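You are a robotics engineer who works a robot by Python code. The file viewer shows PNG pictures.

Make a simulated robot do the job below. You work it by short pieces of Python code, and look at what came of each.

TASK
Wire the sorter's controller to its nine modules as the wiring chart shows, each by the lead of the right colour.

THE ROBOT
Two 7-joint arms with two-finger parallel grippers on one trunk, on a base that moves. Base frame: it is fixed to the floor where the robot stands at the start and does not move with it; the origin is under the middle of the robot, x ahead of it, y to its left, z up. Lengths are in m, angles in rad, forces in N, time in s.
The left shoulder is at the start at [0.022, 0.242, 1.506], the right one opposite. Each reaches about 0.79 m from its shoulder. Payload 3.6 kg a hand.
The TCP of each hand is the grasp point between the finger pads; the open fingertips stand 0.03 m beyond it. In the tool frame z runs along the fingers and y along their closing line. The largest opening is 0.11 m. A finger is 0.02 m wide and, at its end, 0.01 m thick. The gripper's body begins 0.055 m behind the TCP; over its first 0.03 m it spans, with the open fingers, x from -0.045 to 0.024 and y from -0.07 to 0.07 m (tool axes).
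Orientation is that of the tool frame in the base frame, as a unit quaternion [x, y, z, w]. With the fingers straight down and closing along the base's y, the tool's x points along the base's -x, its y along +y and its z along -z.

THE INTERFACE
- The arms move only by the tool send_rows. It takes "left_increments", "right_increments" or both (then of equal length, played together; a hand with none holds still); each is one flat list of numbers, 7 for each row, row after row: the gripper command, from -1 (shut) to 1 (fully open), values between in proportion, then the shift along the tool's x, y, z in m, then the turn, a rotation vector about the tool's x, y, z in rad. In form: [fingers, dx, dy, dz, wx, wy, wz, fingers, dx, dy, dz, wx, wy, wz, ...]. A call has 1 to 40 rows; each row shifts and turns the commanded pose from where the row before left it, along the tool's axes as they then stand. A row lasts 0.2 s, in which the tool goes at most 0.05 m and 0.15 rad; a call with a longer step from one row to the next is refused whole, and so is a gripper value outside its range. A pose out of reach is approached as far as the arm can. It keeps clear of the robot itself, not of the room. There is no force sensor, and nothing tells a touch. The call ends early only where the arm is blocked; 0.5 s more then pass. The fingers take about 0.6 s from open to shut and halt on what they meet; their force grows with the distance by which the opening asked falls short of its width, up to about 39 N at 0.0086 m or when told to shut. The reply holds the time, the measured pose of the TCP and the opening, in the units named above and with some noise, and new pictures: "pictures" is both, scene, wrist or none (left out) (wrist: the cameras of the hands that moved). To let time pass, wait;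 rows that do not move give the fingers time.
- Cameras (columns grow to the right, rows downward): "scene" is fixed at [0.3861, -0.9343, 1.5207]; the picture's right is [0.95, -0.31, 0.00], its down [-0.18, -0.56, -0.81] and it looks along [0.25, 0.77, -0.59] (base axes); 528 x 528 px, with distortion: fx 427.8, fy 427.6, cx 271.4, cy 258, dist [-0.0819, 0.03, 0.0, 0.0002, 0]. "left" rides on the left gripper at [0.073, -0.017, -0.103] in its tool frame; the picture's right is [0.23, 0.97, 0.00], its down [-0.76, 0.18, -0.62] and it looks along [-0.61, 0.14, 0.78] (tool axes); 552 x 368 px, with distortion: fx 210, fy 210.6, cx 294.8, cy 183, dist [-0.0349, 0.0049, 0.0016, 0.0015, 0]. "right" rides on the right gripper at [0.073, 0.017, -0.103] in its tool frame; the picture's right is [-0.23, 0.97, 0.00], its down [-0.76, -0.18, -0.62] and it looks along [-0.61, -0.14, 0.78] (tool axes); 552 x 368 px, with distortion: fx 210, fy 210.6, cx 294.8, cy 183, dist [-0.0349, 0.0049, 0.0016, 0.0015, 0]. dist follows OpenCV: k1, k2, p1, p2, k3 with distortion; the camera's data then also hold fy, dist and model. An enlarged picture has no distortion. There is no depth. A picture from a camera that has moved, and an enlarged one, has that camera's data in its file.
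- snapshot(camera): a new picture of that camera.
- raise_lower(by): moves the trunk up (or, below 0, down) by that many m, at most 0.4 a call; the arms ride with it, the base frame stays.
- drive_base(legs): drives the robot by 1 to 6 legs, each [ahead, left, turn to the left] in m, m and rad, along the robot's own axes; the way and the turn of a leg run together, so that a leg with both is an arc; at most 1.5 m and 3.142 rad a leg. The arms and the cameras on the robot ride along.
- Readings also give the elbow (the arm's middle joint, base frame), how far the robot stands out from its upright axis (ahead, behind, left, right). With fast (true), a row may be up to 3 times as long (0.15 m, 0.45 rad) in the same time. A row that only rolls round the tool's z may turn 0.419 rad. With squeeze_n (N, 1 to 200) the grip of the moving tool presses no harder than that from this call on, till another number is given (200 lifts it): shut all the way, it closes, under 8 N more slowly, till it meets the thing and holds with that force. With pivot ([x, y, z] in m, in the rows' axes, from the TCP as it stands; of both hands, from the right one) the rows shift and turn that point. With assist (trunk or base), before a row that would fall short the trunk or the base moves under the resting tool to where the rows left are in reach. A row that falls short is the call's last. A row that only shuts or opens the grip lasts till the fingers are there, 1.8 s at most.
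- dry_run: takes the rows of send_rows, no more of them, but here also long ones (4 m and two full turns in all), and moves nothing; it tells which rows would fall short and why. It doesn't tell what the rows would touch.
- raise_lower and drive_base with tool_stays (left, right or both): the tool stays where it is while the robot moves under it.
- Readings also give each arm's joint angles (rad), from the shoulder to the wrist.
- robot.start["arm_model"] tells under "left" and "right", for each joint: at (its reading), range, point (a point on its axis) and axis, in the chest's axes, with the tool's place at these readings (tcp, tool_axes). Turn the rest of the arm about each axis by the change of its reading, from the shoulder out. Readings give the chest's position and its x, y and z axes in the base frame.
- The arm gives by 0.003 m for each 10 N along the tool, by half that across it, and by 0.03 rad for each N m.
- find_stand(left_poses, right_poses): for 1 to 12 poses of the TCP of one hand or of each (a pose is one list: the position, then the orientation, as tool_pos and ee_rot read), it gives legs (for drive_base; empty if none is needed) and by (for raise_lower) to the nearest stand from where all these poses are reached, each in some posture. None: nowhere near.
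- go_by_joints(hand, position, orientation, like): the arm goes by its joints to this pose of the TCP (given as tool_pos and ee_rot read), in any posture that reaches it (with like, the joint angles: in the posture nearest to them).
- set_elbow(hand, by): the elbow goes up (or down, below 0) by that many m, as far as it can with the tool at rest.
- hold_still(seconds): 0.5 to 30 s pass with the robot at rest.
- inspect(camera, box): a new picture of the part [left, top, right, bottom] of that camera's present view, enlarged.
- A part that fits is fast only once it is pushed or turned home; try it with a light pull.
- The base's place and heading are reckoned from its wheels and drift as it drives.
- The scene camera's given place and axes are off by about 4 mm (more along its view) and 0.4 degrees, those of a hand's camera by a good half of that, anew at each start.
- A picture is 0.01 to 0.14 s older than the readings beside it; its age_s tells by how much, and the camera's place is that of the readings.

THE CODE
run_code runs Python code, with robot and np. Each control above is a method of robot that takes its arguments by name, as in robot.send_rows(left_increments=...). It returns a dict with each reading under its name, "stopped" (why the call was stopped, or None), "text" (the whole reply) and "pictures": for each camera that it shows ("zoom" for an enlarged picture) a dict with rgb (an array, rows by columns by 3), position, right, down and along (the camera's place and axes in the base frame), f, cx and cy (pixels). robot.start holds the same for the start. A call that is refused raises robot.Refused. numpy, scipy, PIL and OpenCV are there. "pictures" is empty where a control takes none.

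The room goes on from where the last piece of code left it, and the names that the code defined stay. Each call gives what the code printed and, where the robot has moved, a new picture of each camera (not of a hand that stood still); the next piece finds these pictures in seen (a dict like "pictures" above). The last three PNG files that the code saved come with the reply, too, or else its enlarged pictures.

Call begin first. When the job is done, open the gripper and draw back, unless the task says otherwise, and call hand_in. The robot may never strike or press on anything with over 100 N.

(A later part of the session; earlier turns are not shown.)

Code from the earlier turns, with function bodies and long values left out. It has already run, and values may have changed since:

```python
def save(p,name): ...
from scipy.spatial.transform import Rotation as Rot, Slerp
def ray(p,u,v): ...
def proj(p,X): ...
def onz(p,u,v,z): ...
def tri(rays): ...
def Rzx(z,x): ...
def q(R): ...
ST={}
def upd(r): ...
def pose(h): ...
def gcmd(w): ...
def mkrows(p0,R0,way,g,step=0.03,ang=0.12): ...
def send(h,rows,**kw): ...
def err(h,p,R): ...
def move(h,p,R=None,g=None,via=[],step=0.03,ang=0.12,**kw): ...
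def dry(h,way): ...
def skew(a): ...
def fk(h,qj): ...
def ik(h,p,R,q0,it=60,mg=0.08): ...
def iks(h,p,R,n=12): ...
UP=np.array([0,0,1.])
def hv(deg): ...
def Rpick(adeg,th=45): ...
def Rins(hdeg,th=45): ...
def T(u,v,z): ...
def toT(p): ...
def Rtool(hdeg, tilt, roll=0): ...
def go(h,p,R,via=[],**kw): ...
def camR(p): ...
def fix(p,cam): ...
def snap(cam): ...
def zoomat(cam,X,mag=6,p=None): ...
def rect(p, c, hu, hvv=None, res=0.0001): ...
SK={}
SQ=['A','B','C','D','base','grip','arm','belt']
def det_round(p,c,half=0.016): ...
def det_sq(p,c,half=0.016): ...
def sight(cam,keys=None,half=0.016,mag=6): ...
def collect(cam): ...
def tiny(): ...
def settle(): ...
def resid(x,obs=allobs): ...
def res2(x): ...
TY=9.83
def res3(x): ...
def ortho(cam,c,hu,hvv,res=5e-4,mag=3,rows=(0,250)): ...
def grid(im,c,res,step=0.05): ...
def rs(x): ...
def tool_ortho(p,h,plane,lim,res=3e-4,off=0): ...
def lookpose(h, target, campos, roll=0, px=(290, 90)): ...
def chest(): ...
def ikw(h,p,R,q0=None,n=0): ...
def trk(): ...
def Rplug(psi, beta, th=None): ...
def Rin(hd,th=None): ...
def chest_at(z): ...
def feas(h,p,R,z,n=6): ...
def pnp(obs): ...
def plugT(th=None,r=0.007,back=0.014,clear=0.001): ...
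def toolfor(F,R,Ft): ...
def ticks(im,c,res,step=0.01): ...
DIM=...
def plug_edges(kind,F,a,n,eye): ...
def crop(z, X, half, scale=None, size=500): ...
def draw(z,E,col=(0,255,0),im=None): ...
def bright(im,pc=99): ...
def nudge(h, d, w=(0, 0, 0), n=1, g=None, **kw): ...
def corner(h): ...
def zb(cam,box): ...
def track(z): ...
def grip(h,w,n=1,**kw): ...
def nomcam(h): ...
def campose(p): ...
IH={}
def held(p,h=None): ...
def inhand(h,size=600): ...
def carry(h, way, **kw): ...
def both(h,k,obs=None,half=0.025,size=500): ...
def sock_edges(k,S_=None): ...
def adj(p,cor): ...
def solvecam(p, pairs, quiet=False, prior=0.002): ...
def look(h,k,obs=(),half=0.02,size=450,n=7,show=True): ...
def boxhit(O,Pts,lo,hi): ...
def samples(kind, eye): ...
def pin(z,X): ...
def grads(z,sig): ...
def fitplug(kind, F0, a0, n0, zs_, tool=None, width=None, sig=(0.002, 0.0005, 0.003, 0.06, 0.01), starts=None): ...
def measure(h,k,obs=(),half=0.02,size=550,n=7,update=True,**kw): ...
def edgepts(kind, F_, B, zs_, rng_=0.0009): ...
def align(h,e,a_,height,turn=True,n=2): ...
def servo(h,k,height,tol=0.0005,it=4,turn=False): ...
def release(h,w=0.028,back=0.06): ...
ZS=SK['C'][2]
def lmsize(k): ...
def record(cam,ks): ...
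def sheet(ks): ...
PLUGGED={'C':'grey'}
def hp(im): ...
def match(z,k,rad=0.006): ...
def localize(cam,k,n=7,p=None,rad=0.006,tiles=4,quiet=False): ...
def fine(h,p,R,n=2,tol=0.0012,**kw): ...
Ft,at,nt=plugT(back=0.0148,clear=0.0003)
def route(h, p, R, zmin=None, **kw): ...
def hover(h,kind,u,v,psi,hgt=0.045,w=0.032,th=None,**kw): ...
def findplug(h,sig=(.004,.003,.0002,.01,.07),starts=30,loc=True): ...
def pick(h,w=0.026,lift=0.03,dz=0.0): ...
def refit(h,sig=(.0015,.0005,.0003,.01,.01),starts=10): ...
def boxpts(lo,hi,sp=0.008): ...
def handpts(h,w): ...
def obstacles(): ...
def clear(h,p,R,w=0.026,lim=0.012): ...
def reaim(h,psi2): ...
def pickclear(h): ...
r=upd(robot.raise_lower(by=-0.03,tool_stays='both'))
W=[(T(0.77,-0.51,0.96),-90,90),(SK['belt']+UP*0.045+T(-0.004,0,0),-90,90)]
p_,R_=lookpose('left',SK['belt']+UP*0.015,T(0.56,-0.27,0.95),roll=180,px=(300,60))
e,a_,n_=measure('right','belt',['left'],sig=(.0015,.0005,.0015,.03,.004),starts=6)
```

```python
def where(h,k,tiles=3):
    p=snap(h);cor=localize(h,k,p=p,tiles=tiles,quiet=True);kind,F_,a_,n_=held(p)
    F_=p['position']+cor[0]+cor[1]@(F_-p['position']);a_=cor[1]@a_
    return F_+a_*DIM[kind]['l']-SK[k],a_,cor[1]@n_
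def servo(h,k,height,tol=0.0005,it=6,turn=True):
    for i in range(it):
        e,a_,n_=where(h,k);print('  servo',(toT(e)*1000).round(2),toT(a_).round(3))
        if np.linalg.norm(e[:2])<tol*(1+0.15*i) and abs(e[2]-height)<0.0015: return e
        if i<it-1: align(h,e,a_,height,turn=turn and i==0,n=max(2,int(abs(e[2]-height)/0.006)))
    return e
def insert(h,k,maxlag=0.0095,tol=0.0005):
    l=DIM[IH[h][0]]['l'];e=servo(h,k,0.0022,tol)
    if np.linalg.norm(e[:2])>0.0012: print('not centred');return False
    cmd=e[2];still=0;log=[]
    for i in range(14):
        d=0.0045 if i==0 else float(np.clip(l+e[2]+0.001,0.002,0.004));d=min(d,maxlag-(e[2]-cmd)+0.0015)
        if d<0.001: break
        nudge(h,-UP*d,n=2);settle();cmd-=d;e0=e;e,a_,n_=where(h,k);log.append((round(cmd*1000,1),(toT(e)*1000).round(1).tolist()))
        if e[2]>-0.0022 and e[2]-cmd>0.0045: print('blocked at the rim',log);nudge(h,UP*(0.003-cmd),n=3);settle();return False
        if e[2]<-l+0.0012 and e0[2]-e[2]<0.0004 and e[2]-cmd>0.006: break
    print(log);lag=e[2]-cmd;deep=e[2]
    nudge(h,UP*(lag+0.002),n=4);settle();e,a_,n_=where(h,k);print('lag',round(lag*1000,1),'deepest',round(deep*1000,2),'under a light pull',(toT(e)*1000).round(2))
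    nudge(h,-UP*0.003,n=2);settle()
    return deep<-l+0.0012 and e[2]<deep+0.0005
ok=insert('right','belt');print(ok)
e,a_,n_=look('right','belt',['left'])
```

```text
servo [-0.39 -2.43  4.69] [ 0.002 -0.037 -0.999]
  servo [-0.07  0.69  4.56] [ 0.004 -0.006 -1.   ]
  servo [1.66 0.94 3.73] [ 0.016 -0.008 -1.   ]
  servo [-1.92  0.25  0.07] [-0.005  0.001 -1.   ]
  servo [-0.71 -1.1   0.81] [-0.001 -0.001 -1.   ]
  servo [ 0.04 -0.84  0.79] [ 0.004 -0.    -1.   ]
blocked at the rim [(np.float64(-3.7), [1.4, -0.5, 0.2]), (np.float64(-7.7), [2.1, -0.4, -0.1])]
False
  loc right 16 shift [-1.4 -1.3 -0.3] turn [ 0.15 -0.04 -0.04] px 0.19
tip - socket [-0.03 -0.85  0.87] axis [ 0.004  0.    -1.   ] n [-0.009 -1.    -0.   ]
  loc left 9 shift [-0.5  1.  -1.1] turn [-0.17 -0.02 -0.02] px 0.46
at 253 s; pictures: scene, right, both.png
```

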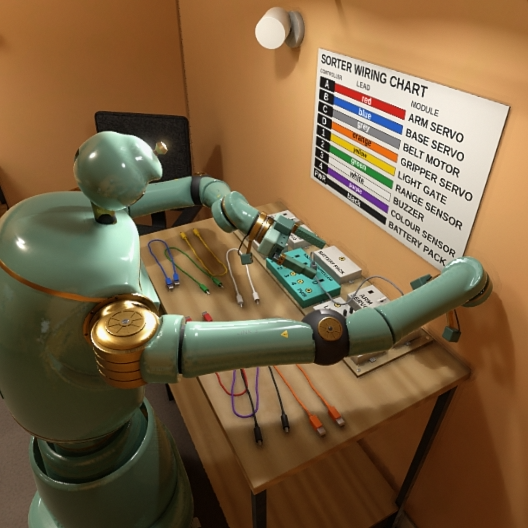

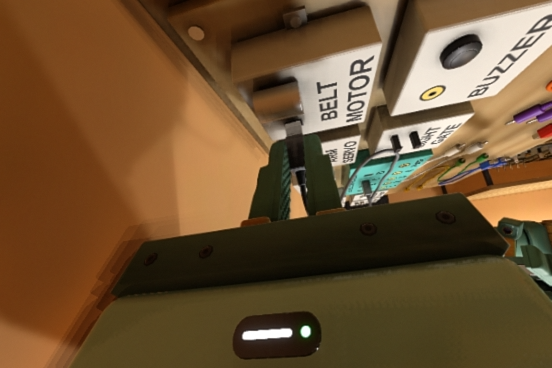

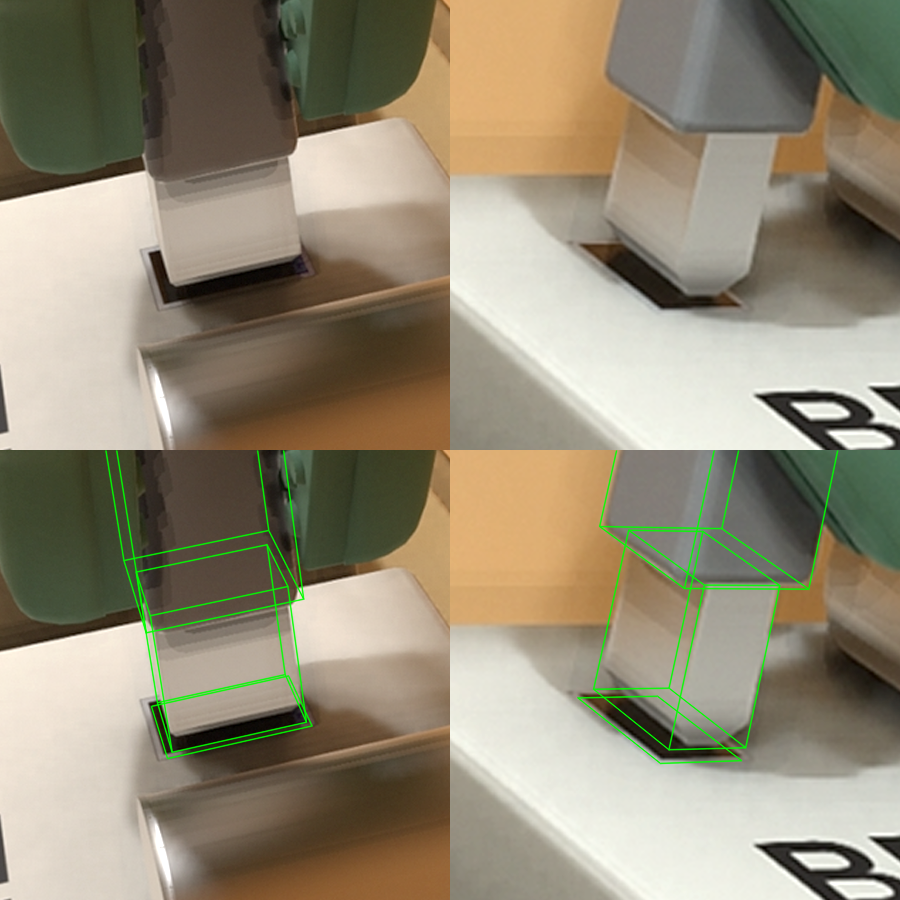

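```python
def insert(h,k,maxlag=0.0095,pre=True):
    l=DIM[IH[h][0]]['l'];log=[]
    e,a_,n_=where(h,k)
    if pre:
        for i in range(3):
            if np.linalg.norm(e[:2])<0.0009 and e[2]<0.0045 and np.linalg.norm(a_[:2])<0.015: break
            align(h,e*[1,1,1] if i==0 else e*[.7,.7,1],a_,0.003,turn=np.linalg.norm(a_[:2])>0.012,n=max(2,int(e[2]/0.006)));e,a_,n_=where(h,k);log.append(('pre',(toT(e)*1000).round(1).tolist()))
    cmd=e[2]
    def step(d,lat):
        nonlocal e,cmd
        nudge(h,lat-UP*d,n=2);settle();cmd-=d;e=where(h,k)[0];log.append((round(float(cmd)*1000,1),(toT(e)*1000).round(1).tolist()))
    for i in range(10):
        if e[2]<-0.002: break
        goal=min(e[2],0)-0.003-0.0002*i;step(max(0,cmd-goal),-e*[.7,.7,0])
    else:
        print('did not enter',log);nudge(h,UP*(0.004-cmd),n=3);settle();return False
    for i in range(12):
        d=min(float(np.clip(l+e[2]+0.001,0.002,0.004)),maxlag-(e[2]-cmd)+0.0015)
        if d<0.001: break
        z0=e[2];step(d,np.zeros(3))
        if e[2]<-l+0.0012 and z0-e[2]<0.0004 and e[2]-cmd>0.0065: break
    print(log);lag=e[2]-cmd;deep=e[2]
    nudge(h,UP*(lag+0.002),n=4);settle();e=where(h,k)[0];print('lag',round(lag*1000,1),'deepest',round(deep*1000,2),'under a light pull',(toT(e)*1000).round(2))
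    nudge(h,-UP*0.003,n=2);settle()
    return bool(deep<-l+0.0012 and e[2]<deep+0.0005)
e,a_,n_=measure('right','belt',['left'],sig=(.001,.0004,.001,.03,.004),starts=4)
ok=insert('right','belt',pre=False);print(ok)
e,a_,n_=look('right','belt',['left'])
```

```text
loc right 16 shift [-1.4 -1.3 -0.3] turn [ 0.15 -0.04 -0.04] px 0.19
  loc left 9 shift [-0.5  1.  -1.1] turn [-0.17 -0.02 -0.02] px 0.45
  fit 0.546 [-0.13  0.02  0.09] [0.6 0. ]
  fit 0.546 [-0.13  0.02  0.09] [0.6 0. ]
  fit 0.545 [-0.13  0.02  0.09] [0.5 0. ]
tip - socket [-0.01 -1.08  1.  ] axis [ 0.004 -0.01  -1.   ] | in hand a,n from corner 15.1 7.5 pitch 2.4
did not enter [(-3.0, [1.8, -0.5, 0.3]), (-3.2, [0.0, -0.9, 1.1]), (-3.4, [-0.2, -0.5, 1.4]), (-3.6, [0.4, -0.2, 1.1]), (-3.8, [0.4, -0.2, 1.1]), (-4.0, [-0.2, 1.1, 1.9]), (-4.2, [-1.2, 1.7, 1.1]), (-4.4, [-0.3, 1.6, 0.5]), (-4.6, [-0.4, 1.5, 0.4]), (-4.8, [0.3, 1.6, 0.1])]
False
  loc right 17 shift [ 0.  -0.3 -0.7] turn [ 0.18 -0.02  0.01] px 0.45
tip - socket [-0.2  -0.05  4.25] axis [ 0.002 -0.01  -1.   ] n [-0.007 -1.     0.01 ]
  loc left 10 shift [-0.5  1.  -1. ] turn [-0.15  0.01 -0.01] px 0.48
at 266 s; pictures: scene, right, both.png
```

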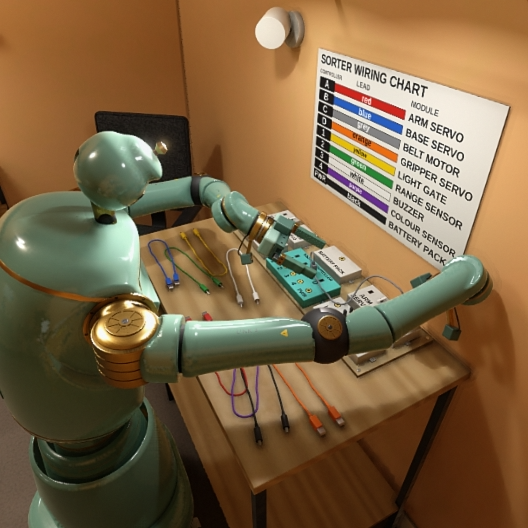

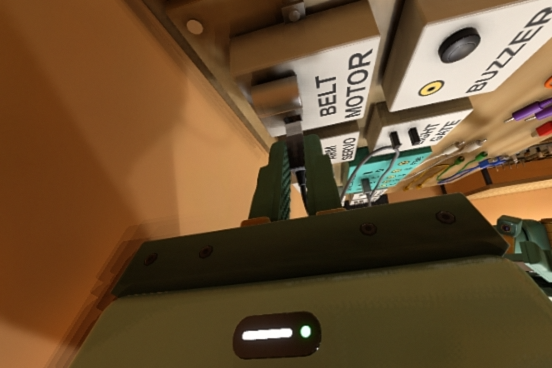

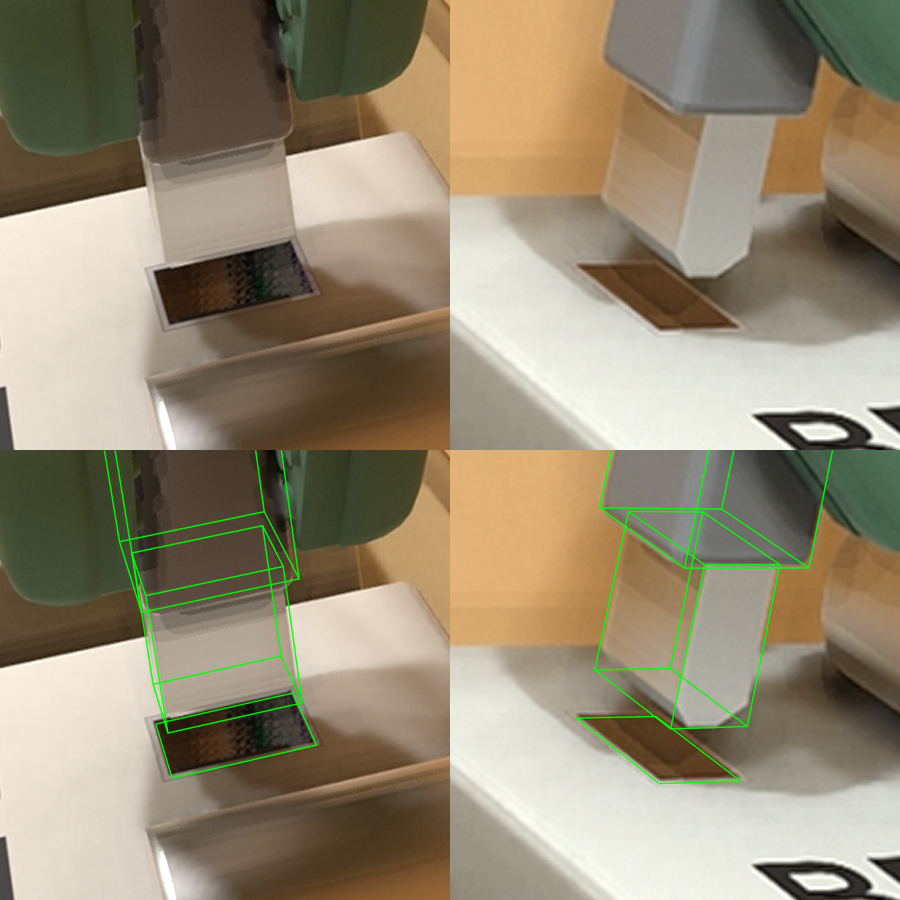

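```python
def insert(h,k,maxlag=0.011,pre=True,g=0.6):
    l=DIM[IH[h][0]]['l'];log=[]
    e,a_,n_=where(h,k)
    if pre:
        align(h,e,a_,0.008,turn=np.linalg.norm(a_[:2])>0.01,n=max(2,int(e[2]/0.006)));e,a_,n_=where(h,k);log.append(('pre',(toT(e)*1000).round(1).tolist(),toT(a_)[:2].round(3).tolist()))
    lag=0.
    def step(d,lat):
        nonlocal e,lag
        nudge(h,lat-UP*d,n=2);settle();z0=e[2];e=where(h,k)[0]
        lag=0. if e[2]>0.0006 else max(0,lag+d-(z0-e[2]))
        log.append((round(float(lag)*1000,1),(toT(e)*1000).round(1).tolist()))
    for i in range(22):
        if e[2]<-0.002: break
        r=np.linalg.norm(e[:2])
        if e[2]>0.0006: d=0.003 if r<0.0006 or e[2]>0.005 else 0.0015 if r<0.0015 or e[2]>0.003 else 0.0006
        else: d=float(np.clip((0.006 if r<0.0009 else 0.003)-lag,0,0.003))
        step(d,-e*[g,g,0] if r>0.0003 else np.zeros(3))
    else:
        print('did not enter',log);nudge(h,UP*(0.008+lag),n=3);settle();return False
    for i in range(12):
        d=min(float(np.clip(l+e[2]+0.001,0.002,0.004)),maxlag-lag+0.0015)
        if d<0.001: break
        z0=e[2];step(d,np.zeros(3))
        if e[2]<-l+0.0012 and z0-e[2]<0.0004 and lag>0.0065: break
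    print(log);deep=e[2]
    nudge(h,UP*(lag+0.0025),n=4);settle();e=where(h,k)[0];print('lag',round(lag*1000,1),'deepest',round(deep*1000,2),'under a light pull',(toT(e)*1000).round(2))
    nudge(h,-UP*0.003,n=2);settle()
    return bool(deep<-l+0.0012 and e[2]<deep+0.0005)
ok=insert('right','belt');print(ok)
e,a_,n_=look('right','belt',['left'])
```

```text
[('pre', [0.5, 0.3, 6.5], [0.006, 0.001]), (0.0, [2.3, 0.7, 5.9]), (0.0, [-0.9, -2.8, 6.5]), (0.0, [1.2, -3.1, 5.5]), (0.0, [-0.1, -0.6, 2.5]), (0.0, [-1.1, 0.3, -1.5]), (0.9, [-0.5, 0.2, -3.7]), (1.9, [-0.3, 0.2, -6.7]), (4.9, [0.1, 0.2, -7.7]), (3.7, [0.2, 0.4, -12.8]), (5.7, [0.2, 0.4, -12.8]), (7.7, [0.2, 0.4, -12.8])]
lag 7.7 deepest -12.84 under a light pull [  0.16   0.3  -12.74]
True
  loc right 11 shift [-2.7 -0.1 -1. ] turn [ 0.12  0.   -0.  ] px 0.13
tip - socket [  0.15   0.33 -12.76] axis [ 0.006  0.004 -1.   ] n [-0.01  -1.    -0.004]
  loc left 9 shift [-0.5  1.  -1.2] turn [-0.16 -0.02 -0.01] px 0.46
at 284 s; pictures: scene, right, both.png
```

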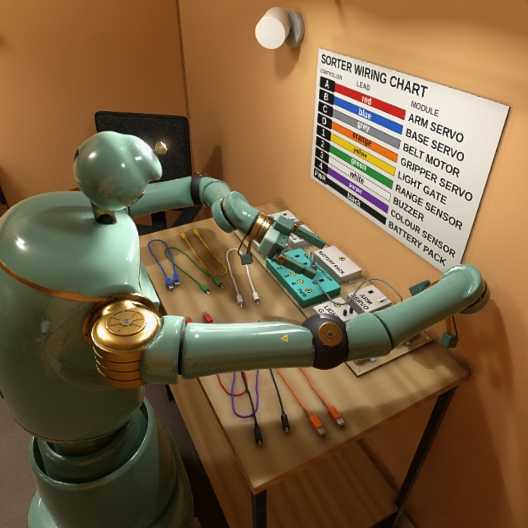

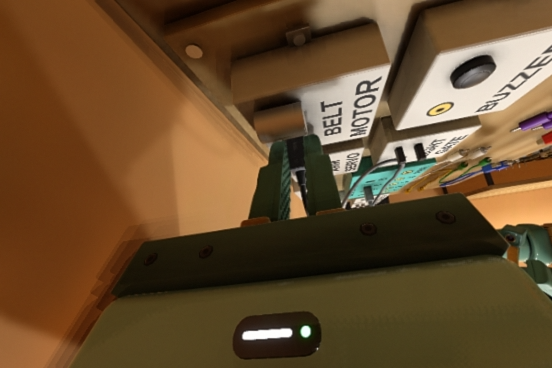

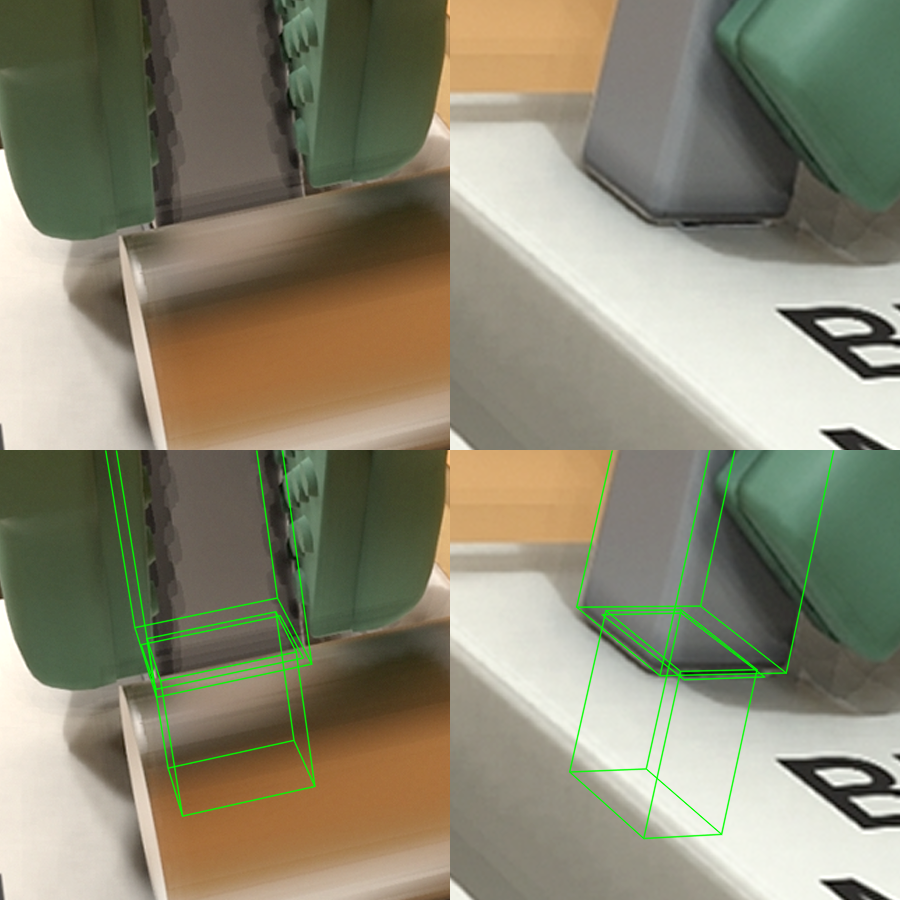

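```python
release('right',0.026,0.04);PLUGGED['belt']='grey'
nudge('right',T(-0.06,-0.01,0.04),n=5);settle()
zl=zoomat('left',SK['belt']+UP*0.015+T(0,.05,0),3);save(bright(zl['rgb'][::-1,::-1]),'l2.png')
go('left',T(0.56,0.02,1.03),Rtool(0,15),via=[(T(0.62,-0.18,1.0),Rtool(-30,40))])
go('right',T(0.64,-0.40,1.03),Rtool(0,12),via=[(T(0.70,-0.48,1.02),Rtool(60,25))],g=1)
def trunk(z):
    for i in range(2):
        d=z-chest()[0][2]
        if abs(d)<0.015: break
        r=upd(robot.raise_lower(by=float(np.clip(d,-.39,.39)),tool_stays='both'))
        if r['stopped']: print(r['stopped']);break
    print('chest',toT(chest()[0]))
trunk(1.18);settle()
c=T(0.68,-0.36,ZS);save(grid(ortho('right',c,0.20,0.28,6e-4,mag=2.5),c,6e-4),'l1.png')
```

```text
STOPPED stopped in row 3 (right hand): the arm was blocked; the commanded pose is now the measured one
left at [0.5587 0.0203 1.0305] err [-1.4  0.1  0.5] [ 0.11 -0.21  0.01] q [2.538, 1.093, -1.531, 2.204, 2.698, -2.201, 1.944]
right at [ 0.6396 -0.4     1.0315] err [-0.4 -0.   1.5] [-0.17 -0.34 -0.28] q [2.532, 0.653, -1.707, 1.813, 2.553, -1.963, 1.77]
chest [ 0.1651 -0.2323  1.1767]
at 301 s; pictures: scene, right, left, l2.png, l1.png
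```

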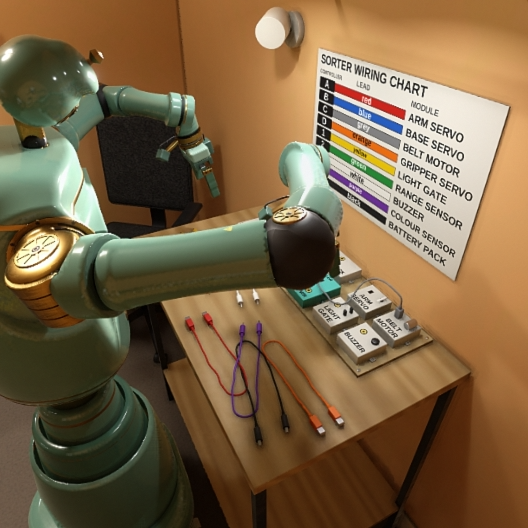

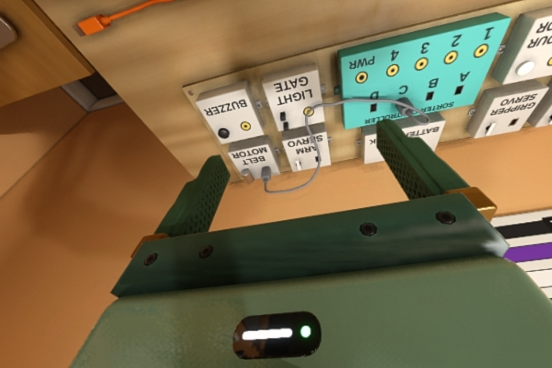

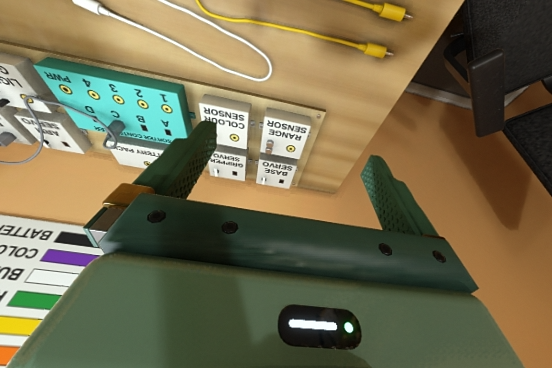

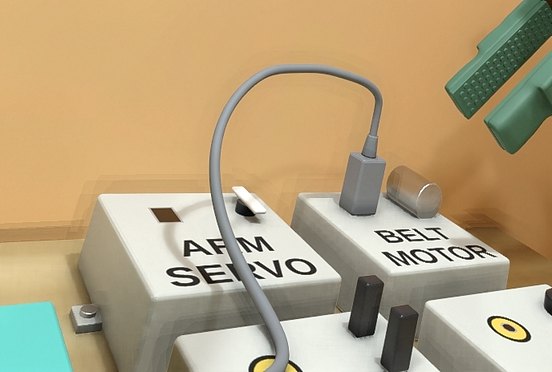

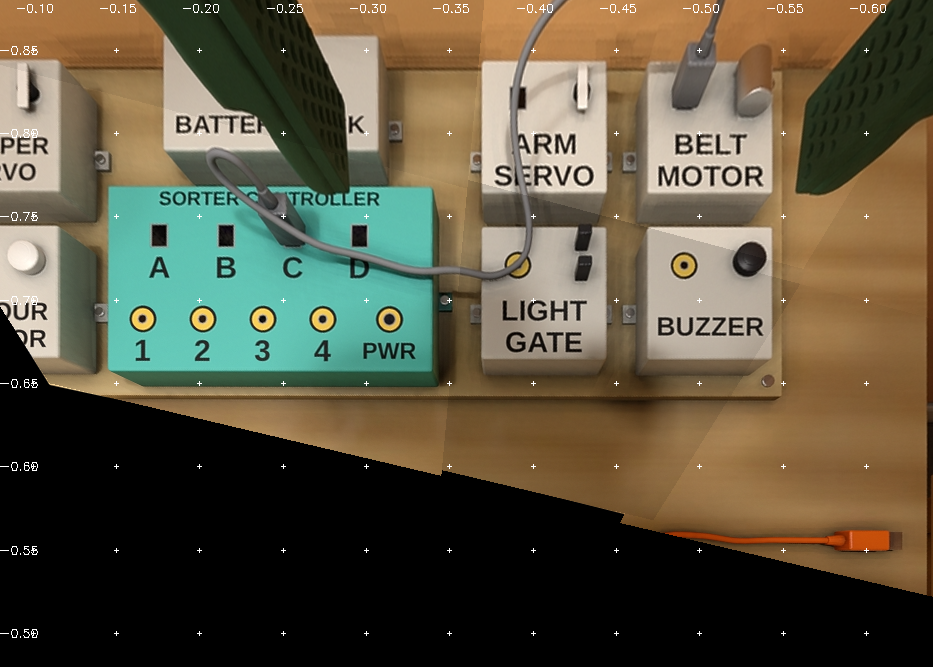

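```python
R_=Rin(90);p0=toolfor(SK['belt'],R_,IH['right'][1])
H,W=zl['rgb'].shape[:2]
for nm,p in[('in',p0),('2cm',p0-R_[:,2]*.02),('4cm',p0-R_[:,2]*.04),('4cm+3/5',p0-R_[:,2]*.04+T(-.06,-.01,.04)*.6),('all',p0-R_[:,2]*.04+T(-.06,-.01,.04))]:
    print(nm,[np.round([W,H]-proj(zl,p+R_@[0,s*0.018,0.03])).tolist() for s in(1,-1)])
HIST=[]
_upd=upd
def upd(r):
    if 'clock' in r: HIST.append({k:v for k,v in r.items() if k!='pictures'})
    return _upd(r)
p_,R_=lookpose('right',T(0.885,-0.5,0.93),T(0.58,-0.45,1.05),roll=180,px=(290,90))
route('right',p_,R_)
cor=localize('right','belt');cs=localize('scene','belt')
Xc=T(0.885,-0.5625,0.971)
zr=crop(adj(zoomat('right',Xc,5),cor),Xc,0.03);zs=crop(adj(zoomat('scene',Xc,6),cs),Xc,0.03)
save(np.hstack([bright(zr['rgb']),bright(zs['rgb'])]),'l1.png')
```

```text
in [[384.0, 208.0], [343.0, 179.0]]
2cm [[409.0, 172.0], [367.0, 146.0]]
4cm [[433.0, 138.0], [390.0, 116.0]]
4cm+3/5 [[502.0, 111.0], [450.0, 90.0]]
all [[553.0, 91.0], [495.0, 71.0]]
right at [ 0.7032 -0.4805  1.0488] err [-0.6 -1.3 -0.4] [ 0.23 -0.02  0.13] q [1.82, 0.915, -1.768, 2.016, 1.002, -1.351, 1.868]
FEW LANDMARKS right []
  loc scene 20 shift [-0.4  0.5 -0.6] turn [-0.01 -0.07  0.02] px 0.14
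at 304 s; pictures: scene, right, l1.png
```

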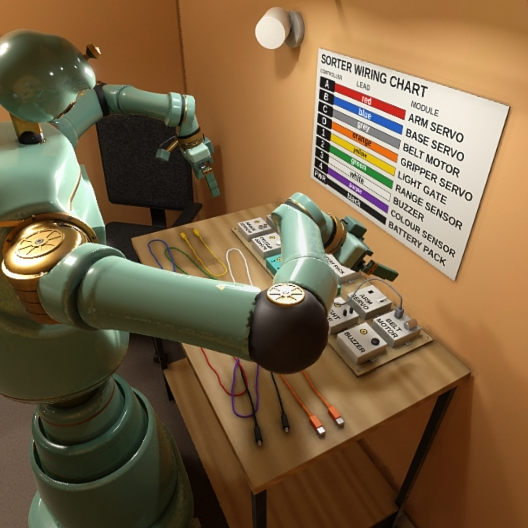

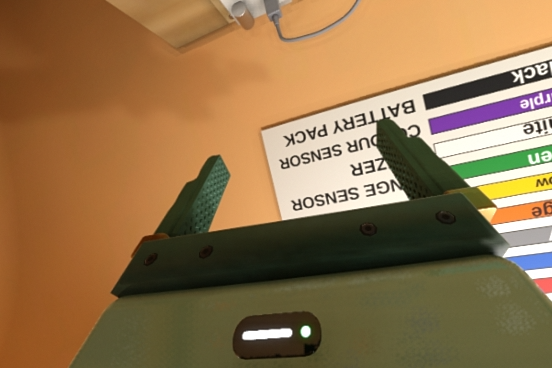

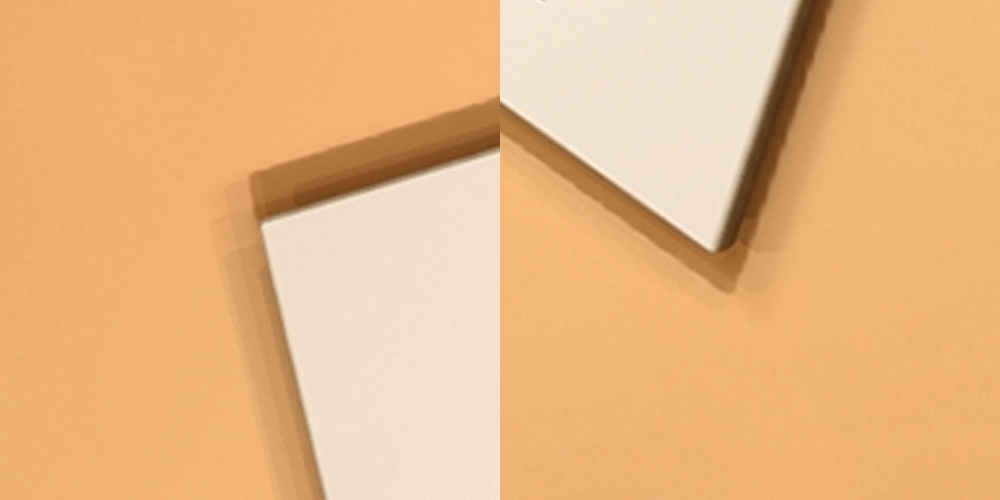

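```python
X,e=tri([ray(zr,261,222),ray(zs,216,252)]);print('chart corner',toT(X),e)
_obs=obstacles
def obstacles():
    B=_obs();B['chart']=([.878,-.565,.969],[.9,.15,1.5]);B['wall']=([.883,-2,0],[2,2,2]);return B
_hp=handpts
def handpts(h,w):
    d=_hp(h,w);d['body']=boxpts([-.025,-.06,-.102],[.025,.06,-.054]);return d
R_=Rtool(90,0);p_=T(0.717,-0.353,0.90)
print(clear('right',T(0.717,-0.353,0.862),R_,0.024,0.02))
route('right',p_,R_,g=gcmd(0.024))
cor=localize('right','light');cs=localize('scene','light')
Xc=T(0.717,-0.353,0.84)
zr=crop(adj(zoomat('right',Xc,3),cor),Xc,0.05);zs=crop(adj(zoomat('left',Xc,5),localize('left','D')),Xc,0.05)
save(np.hstack([draw(c_,[np.array([Xc-UP*.003,Xc+UP*.003])],(255,0,0),bright(c_['rgb'])) for c_ in(zr,zs)]),'l1.png')
```

```text
chart corner [ 0.8833 -0.5595  0.9689] [0.0003, 0.0003]
[('fing', 'ctrl', np.float64(6.0)), ('fing', 'lightm', np.float64(6.1))]
right at [ 0.7214 -0.3529  0.9018] err [4.4 0.8 1.8] [-0.16 -0.01  0.15] q [1.6, 0.202, -1.672, 0.922, 2.058, -1.677, -0.354]
  loc right 8 shift [-0.5  0.2 -1.2] turn [0.07 0.02 0.02] px 0.43
  loc scene 21 shift [-0.4  0.5 -0.7] turn [-0.   -0.07  0.01] px 0.14
  loc left 35 shift [-1.1  1.   0.2] turn [-0.08 -0.04  0.05] px 0.31
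at 311 s; pictures: scene, right, l1.png
```

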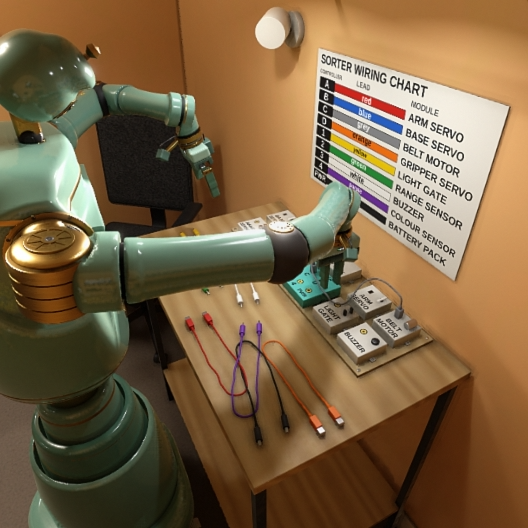

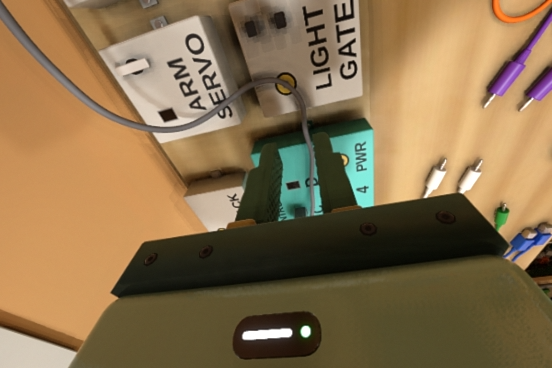

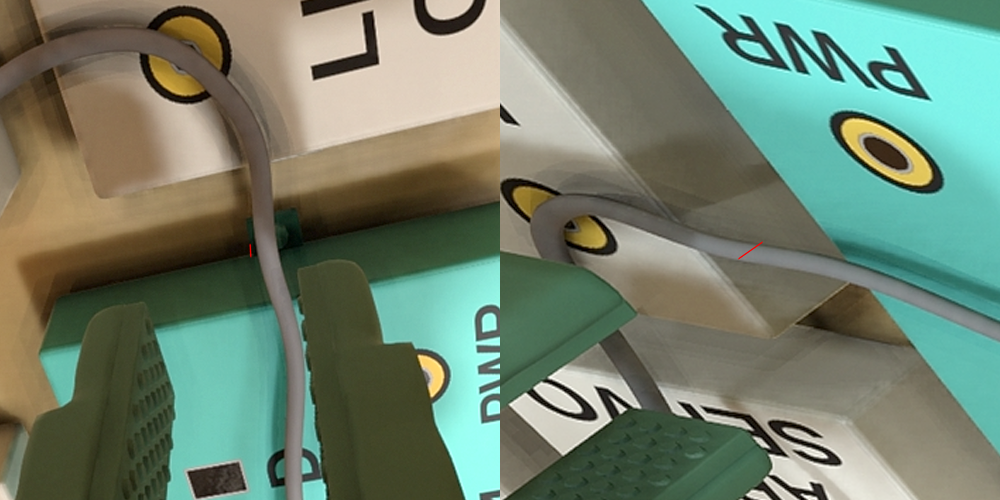

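```python
go('right',T(0.7135,-0.353,0.88),R_,step=0.01);settle();fine('right',T(0.7135,-0.353,0.88),R_,n=1)
go('right',T(0.7135,-0.353,0.8665),R_,step=0.005);settle()
print(grip('right',0.001,3))
go('right',T(0.72,-0.35,0.95),R_,step=0.015)
R2=Rot.from_rotvec(hv(TY+90)*np.radians(-20)).as_matrix()@R_
go('right',T(0.77,-0.345,0.99),R2,step=0.015);settle()
zl=zoomat('left',T(0.77,-0.35,0.9),2);save(bright(zl['rgb'][::-1,::-1]),'l1.png')
pe=T(0.815,-0.338,0.84)-R2[:,2]*.03;print(clear('right',pe,R2,0.02,0.02),dry('right',[(pe+UP*.05,R2),(pe,R2)]))
```

```text
right at [ 0.7094 -0.3526  0.8786] err [-4.1 -0.3 -1.4] [-0.15 -0.18 -0.01] q [1.574, 0.222, -1.716, 0.977, 2.026, -1.606, -0.344]
right at [ 0.7157 -0.3527  0.8662] err [ 2.1  0.7 -0.3] [-0.26  0.22 -0.1 ] q [1.545, 0.19, -1.705, 0.894, 2.014, -1.599, -0.396]
0.0026
right at [ 0.7216 -0.3506  0.9508] err [ 1.7 -0.4  0.8] [-0.34  0.13 -0.01] q [1.703, 0.218, -1.662, 0.972, 2.164, -1.792, -0.278]
right at [ 0.7687 -0.3454  0.9907] err [-1.2 -0.6  0.7] [ 0.26 -0.25  0.02] q [1.772, 0.283, -1.677, 1.14, 1.817, -1.504, -0.248]
[] every row is in reach
at 320 s; pictures: scene, right, l1.png
```

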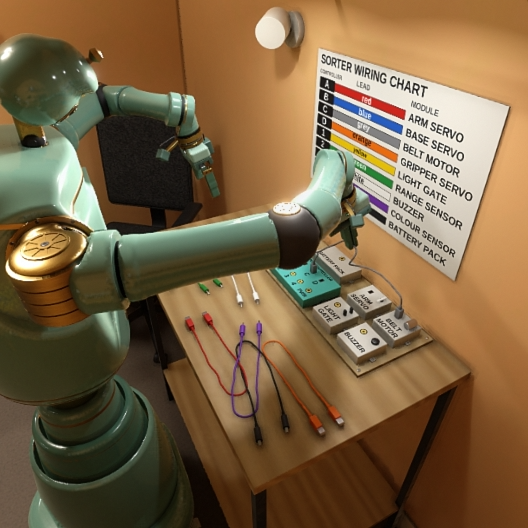

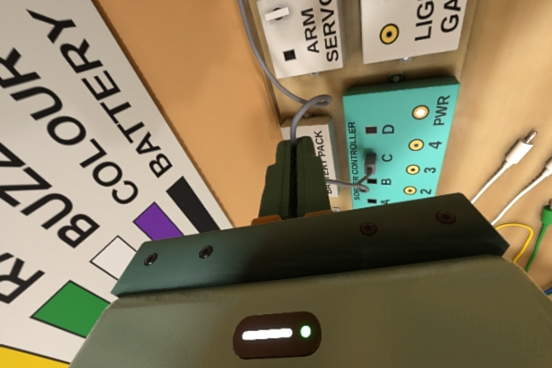

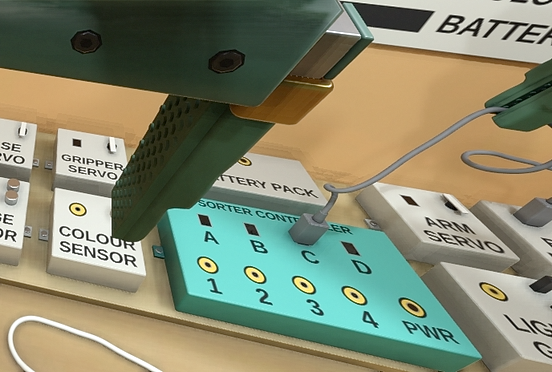

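```python
R2=Rot.from_rotvec(hv(TY+90)*np.radians(-32)).as_matrix()@R_
pe=T(0.848,-0.338,0.838)-R2[:,2]*.03;print(clear('right',pe,R2,0.02,0.025))
if go('right',pe,R2,via=[(pe+UP*.07,R2)],step=0.012):
    settle();grip('right',0.02,2);nudge('right',-R2[:,2]*0.07,n=5)
    go('right',T(0.62,-0.40,1.03),Rtool(0,12),via=[(T(0.70,-0.38,1.02),Rtool(60,10))],g=1);settle()
def overview(cam,u=0.70,v=-0.30,hu=0.19,hw=0.30,z=None,res=6e-4,name='top.png'):
    c=T(u,v,z or ZS);save(grid(ortho(cam,c,hu,hw,res,mag=2.5),c,res),name)
overview('right',u=0.76,hu=0.13)
```

```text
[('fing', 'wall', np.float64(17.7)), ('fing', 'plate', np.float64(19.7)), ('fing', 'armm', np.float64(21.2)), ('fing', 'battm', np.float64(24.0))]
right at [ 0.8321 -0.3362  0.8624] err [-0.3  1.8 -1. ] [0.01 0.02 0.14] q [1.494, 0.051, -1.686, 0.646, 1.405, -1.019, -0.518]
right at [ 0.6196 -0.3985  1.0323] err [-0.7  1.4  2.3] [-0.33  0.1  -0.17] q [2.126, 0.621, -1.946, 1.841, 2.1, -1.524, 1.606]
at 330 s; pictures: scene, right, top.png
```

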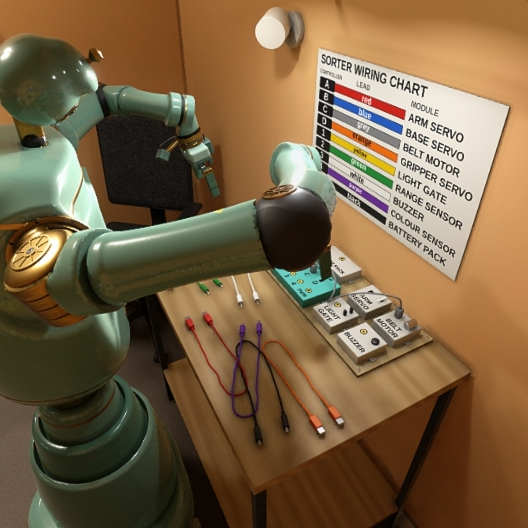

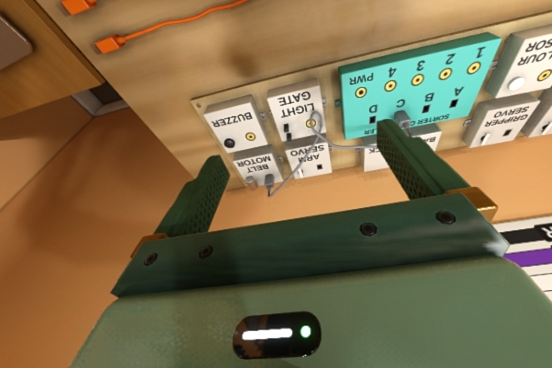

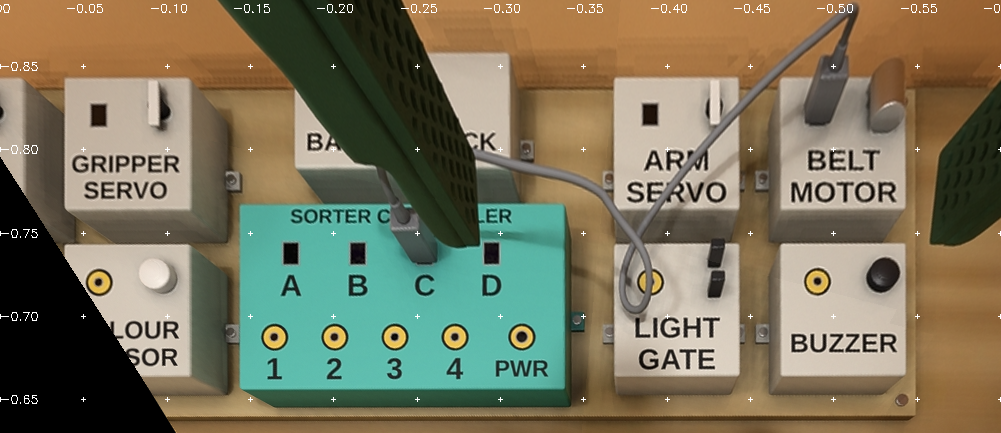

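```python
DIM['sq2']=dict(L=.026,W=.014,H=.0135,l=.0132,w=.0085,h=.012)
import inspect as _i
_samples=samples;_edges=plug_edges
def samples(kind,eye):
    if kind=='sq2':
        keep=DIM['sq'];DIM['sq']=DIM['sq2']
        try: return _samples('sq',eye)
        finally: DIM['sq']=keep
    return _samples(kind,eye)
def plug_edges(kind,*a):
    if kind=='sq2':
        keep=DIM['sq'];DIM['sq']=DIM['sq2']
        try: return _edges('sq',*a)
        finally: DIM['sq']=keep
    return _edges(kind,*a)
_refit=refit
def refit(h,sig=(.0015,.0005,.0003,.01,.002),starts=8): _refit(h,sig,starts)
trunk(1.14)
hover('right','sq',0.558,-0.636,-90)
print(pickclear('right'))
```

```text
chest [ 0.1788 -0.2348  1.1407]
right at [ 0.5548 -0.6027  0.8722] err [-3.1 -0.8 -0.5] [ 0.06 -0.05 -0.1 ] q [1.887, 0.677, -2.253, 1.916, 2.066, -2.412, 0.627]
  fit 0.643 [-4.71 -0.25 -0.12] [-0.7  0.2]
  fit 0.643 [-4.75 -0.26  0.01] [-0.7  0.2]
  fit 0.642 [-4.68 -0.25 -0.05] [-0.6  0.2]
plug [ 0.5577 -0.6313  0.8089] -89.8
[('fing', 'table', np.float64(1.7))]
at 339 s; pictures: scene, right, plug.png
```

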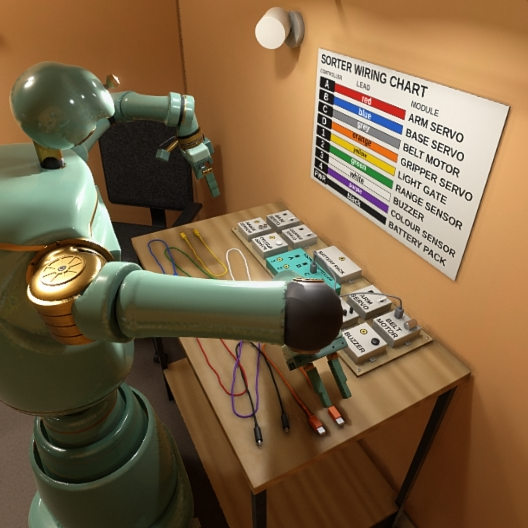

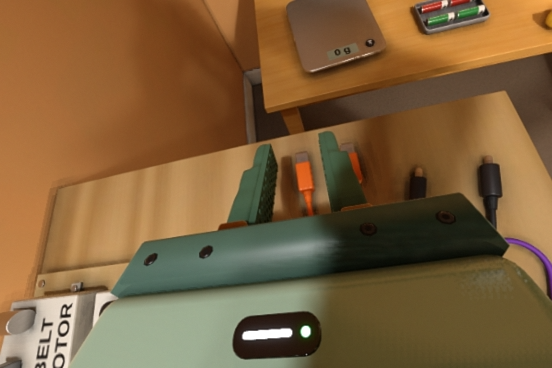

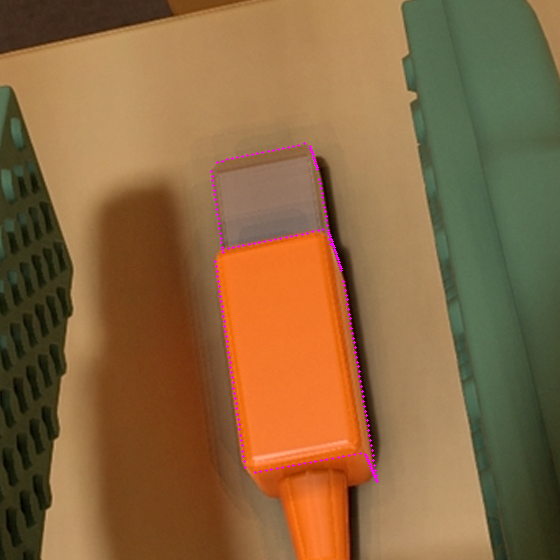

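```python
pick('right')
carry('right',[(T(0.56,-0.60,0.90),-90,15),(T(0.58,-0.42,0.95),-90,70),(T(0.66,-0.32,0.95),-90,90)],step=0.02,ang=0.1)
trunk(1.11)
carry('right',[(SK['D']+UP*0.075,-90,90),(SK['D']+UP*0.035,-90,90)],step=0.015)
def observe(h,k,du,dv,dz=0.085,via=None,px=(300,60)):
    p_,R_=lookpose(h,SK[k]+UP*0.015,SK[k]+T(du,dv,dz),roll=180,px=px)
    c=clear(h,p_,R_,0.11,0.03)
    if c: print('observer clearance',c)
    if c and c[0][2]<10: return
    return route(h,p_,R_,zmin=1.0,g=1)
observe('left','D',-0.21,0.17,0.10)
e,a_,n_=measure('right','D',['left'],sig=(.0015,.0005,.0015,.03,.003),starts=6)
```

```text
right at [ 0.5596 -0.5953  0.8457] err [1.5 2.7 0. ] [-0.01 -0.13 -0.23] q [1.808, 0.644, -2.236, 1.85, 2.007, -2.375, 0.607]
FEW LANDMARKS right []
corner z 0.8021 read 0.8021
width 0.0118 0.0118
  fit 0.597 [ 1.28 -0.26  0.19] [-1.1 -0.1]
  fit 0.585 [ 1.4  -0.17 -0.03] [-0.9 -0.1]
  fit 0.582 [ 1.39 -0.33 -0.01] [-0.7  0.1]
in hand a,y,n [16.1  0.3  7.1]
right at [ 0.6616 -0.3373  0.9871] err [1.2 1.3 2.2] [ 0.17  0.07 -0.29] q [1.611, 0.648, -1.326, 1.557, 2.279, -1.487, -0.305]
chest [ 0.1892 -0.2327  1.1132]
right at [ 0.738  -0.3153  0.9086] err [ 0.2 -1.8  1.2] [-0.05 -0.08 -0.15] q [1.566, 0.408, -1.286, 1.134, 2.231, -1.518, -0.513]
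left at [ 0.6313 -0.196   0.9591] err [-0.9 -1.4  0.1] [-0.3  -0.29 -0.02] q [1.36, 0.771, -1.344, 2.253, 0.695, -1.045, 1.288]
  loc right 18 shift [-0.7 -0.1 -0. ] turn [ 0.26 -0.12 -0.  ] px 0.59
  loc left 27 shift [ 0.6  0.2 -0.3] turn [-0.11  0.    0.02] px 0.5
  fit 0.533 [-0.17  0.08  0.01] [ 2.2 -0.1]
  fit 0.530 [-0.16  0.02  0.  ] [ 1.9 -0. ]
  fit 0.530 [-0.16  0.02 -0.01] [ 1.8 -0. ]
tip - socket [-0.35 -0.48 24.29] axis [-0.001 -0.016 -1.   ] | in hand a,n from corner 15.9 7.1 pitch 1.1
at 360 s; pictures: scene, right, left, held.png, both.png
```

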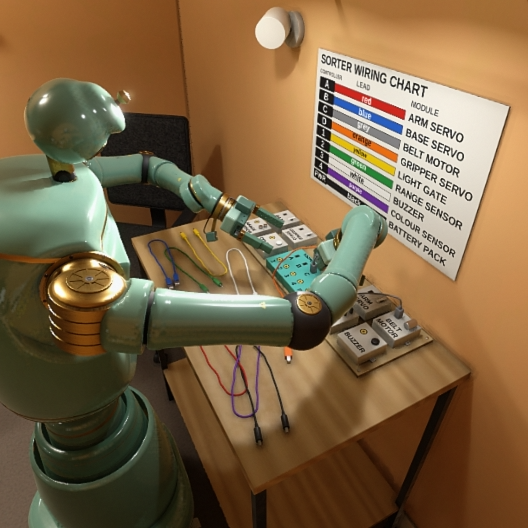

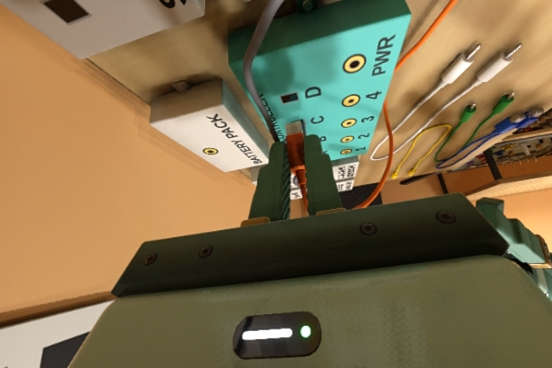

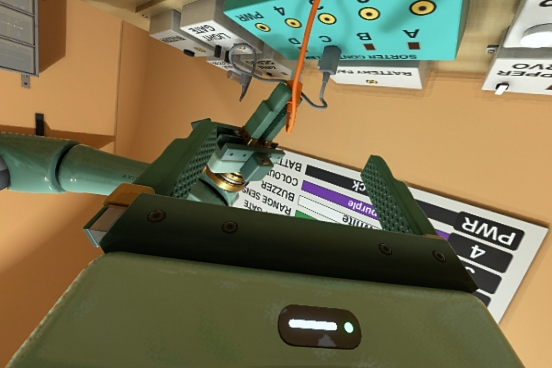

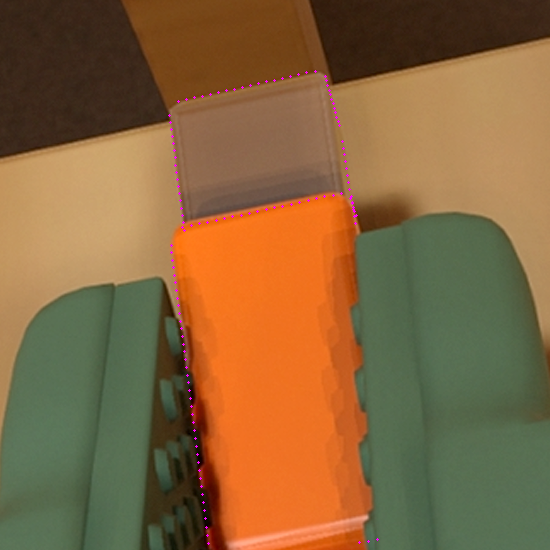

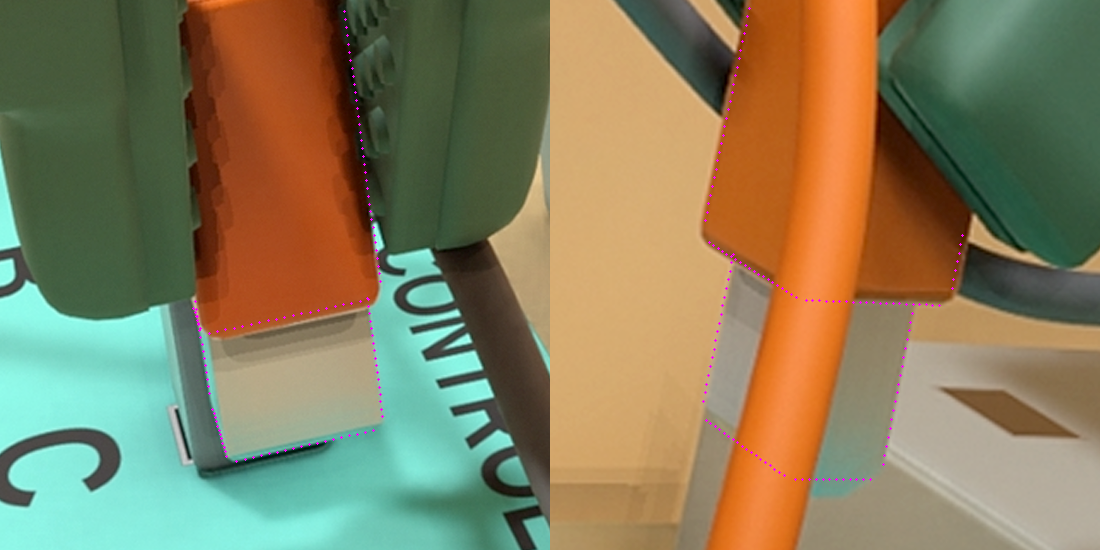

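```python
def insert(h,k,maxlag=0.011,pre=True,g=0.6,depth=None):
    l=DIM[IH[h][0]]['l'];log=[]
    e,a_,n_=where(h,k)
    if pre:
        w=np.cross(a_,-UP)*(np.linalg.norm(a_[:2])>0.01)
        if k in SQ:
            yw=(np.arctan2(n_[1],n_[0])-np.radians(TY)+np.pi/4)%(np.pi/2)-np.pi/4
            if abs(yw)>0.01: w=w-UP*yw
        kind,Ft_,at_,nt_=IH[h];rt=pose(h)[1]@(Ft_+at_*l)
        if np.linalg.norm(e[:2])>0.003 and e[2]>0.012:
            nudge(h,-e*[1,1,0]-np.cross(w,rt),w,n=2);w=w*0;e=e*[0,0,1]
        nudge(h,-e+UP*0.008-np.cross(w,rt),w,n=max(2,int(e[2]/0.006)));settle()
        e,a_,n_=where(h,k);log.append(('pre',(toT(e)*1000).round(1).tolist(),toT(a_)[:2].round(3).tolist()))
    lag=0.
    def step(d,lat):
        nonlocal e,lag
        nudge(h,lat-UP*d,n=2);settle();z0=e[2];e=where(h,k)[0]
        lag=0. if e[2]>0.0006 else max(0,lag+d-(z0-e[2]))
        log.append((round(float(lag)*1000,1),(toT(e)*1000).round(1).tolist()))
    for i in range(22):
        if e[2]<-0.002: break
        r=np.linalg.norm(e[:2])
        if r>0.008: print('lost',log);nudge(h,UP*(0.008+lag),n=3);settle();return False
        if e[2]>0.0006: d=0.003 if r<0.0006 or e[2]>0.005 else 0.0015 if r<0.0015 or e[2]>0.003 else 0.0006
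        else: d=float(np.clip((0.006 if r<0.0009 else 0.003)-lag,0,0.003))
        step(d,-e*[g,g,0] if r>0.0003 else np.zeros(3))
    else:
        print('did not enter',log);nudge(h,UP*(0.008+lag),n=3);settle();return False
    if depth:
        for i in range(6):
            if e[2]<-depth+0.0007 or lag>0.005: break
            step(min(0.002,depth+e[2]),np.zeros(3))
        print(log);nudge(h,UP*lag*0.7);settle();return bool(e[2]<-0.004)
    for i in range(12):
        d=min(float(np.clip(l+e[2]+0.001,0.002,0.004)),maxlag-lag+0.0015)
        if d<0.001: break
        z0=e[2];step(d,np.zeros(3))
        if e[2]<-l+0.0012 and z0-e[2]<0.0004 and lag>0.0065: break
    print(log);deep=e[2]
    nudge(h,UP*(lag+0.0025),n=4);settle();e=where(h,k)[0];print('lag',round(lag*1000,1),'deepest',round(deep*1000,2),'under a light pull',(toT(e)*1000).round(2))
    nudge(h,-UP*0.003,n=2);settle()
    return bool(deep<-l+0.0012 and e[2]<deep+0.0005)
ok=insert('right','D',depth=0.0065);print(ok)
def shot(cam,X,half=0.04,size=500,mag=5):
    c=crop(zoomat(cam,X,mag),X,half,size=size);im=bright(c['rgb']);return im[::-1,::-1] if c['down'][2]>0 else im
if ok:
    A=[shot('left',SK['D']+UP*.015)];release('right',0.026,0.06);A+=[shot('left',SK['D']+UP*.015),shot('right',SK['D']+UP*.015,mag=4)];save(np.hstack(A),'l1.png')
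```

```text
[('pre', [0.2, 1.1, 7.6], [0.005, 0.0]), (0.0, [0.8, 0.4, 4.0]), (0.0, [-0.9, 0.6, 2.3]), (0.0, [0.2, 0.4, 1.1]), (0.5, [0.4, 0.3, -1.3]), (1.6, [0.0, 0.3, -3.3]), (1.1, [0.0, 0.3, -5.7]), (1.7, [0.1, 0.3, -5.9])]
True
at 374 s; pictures: scene, right, l1.png
```

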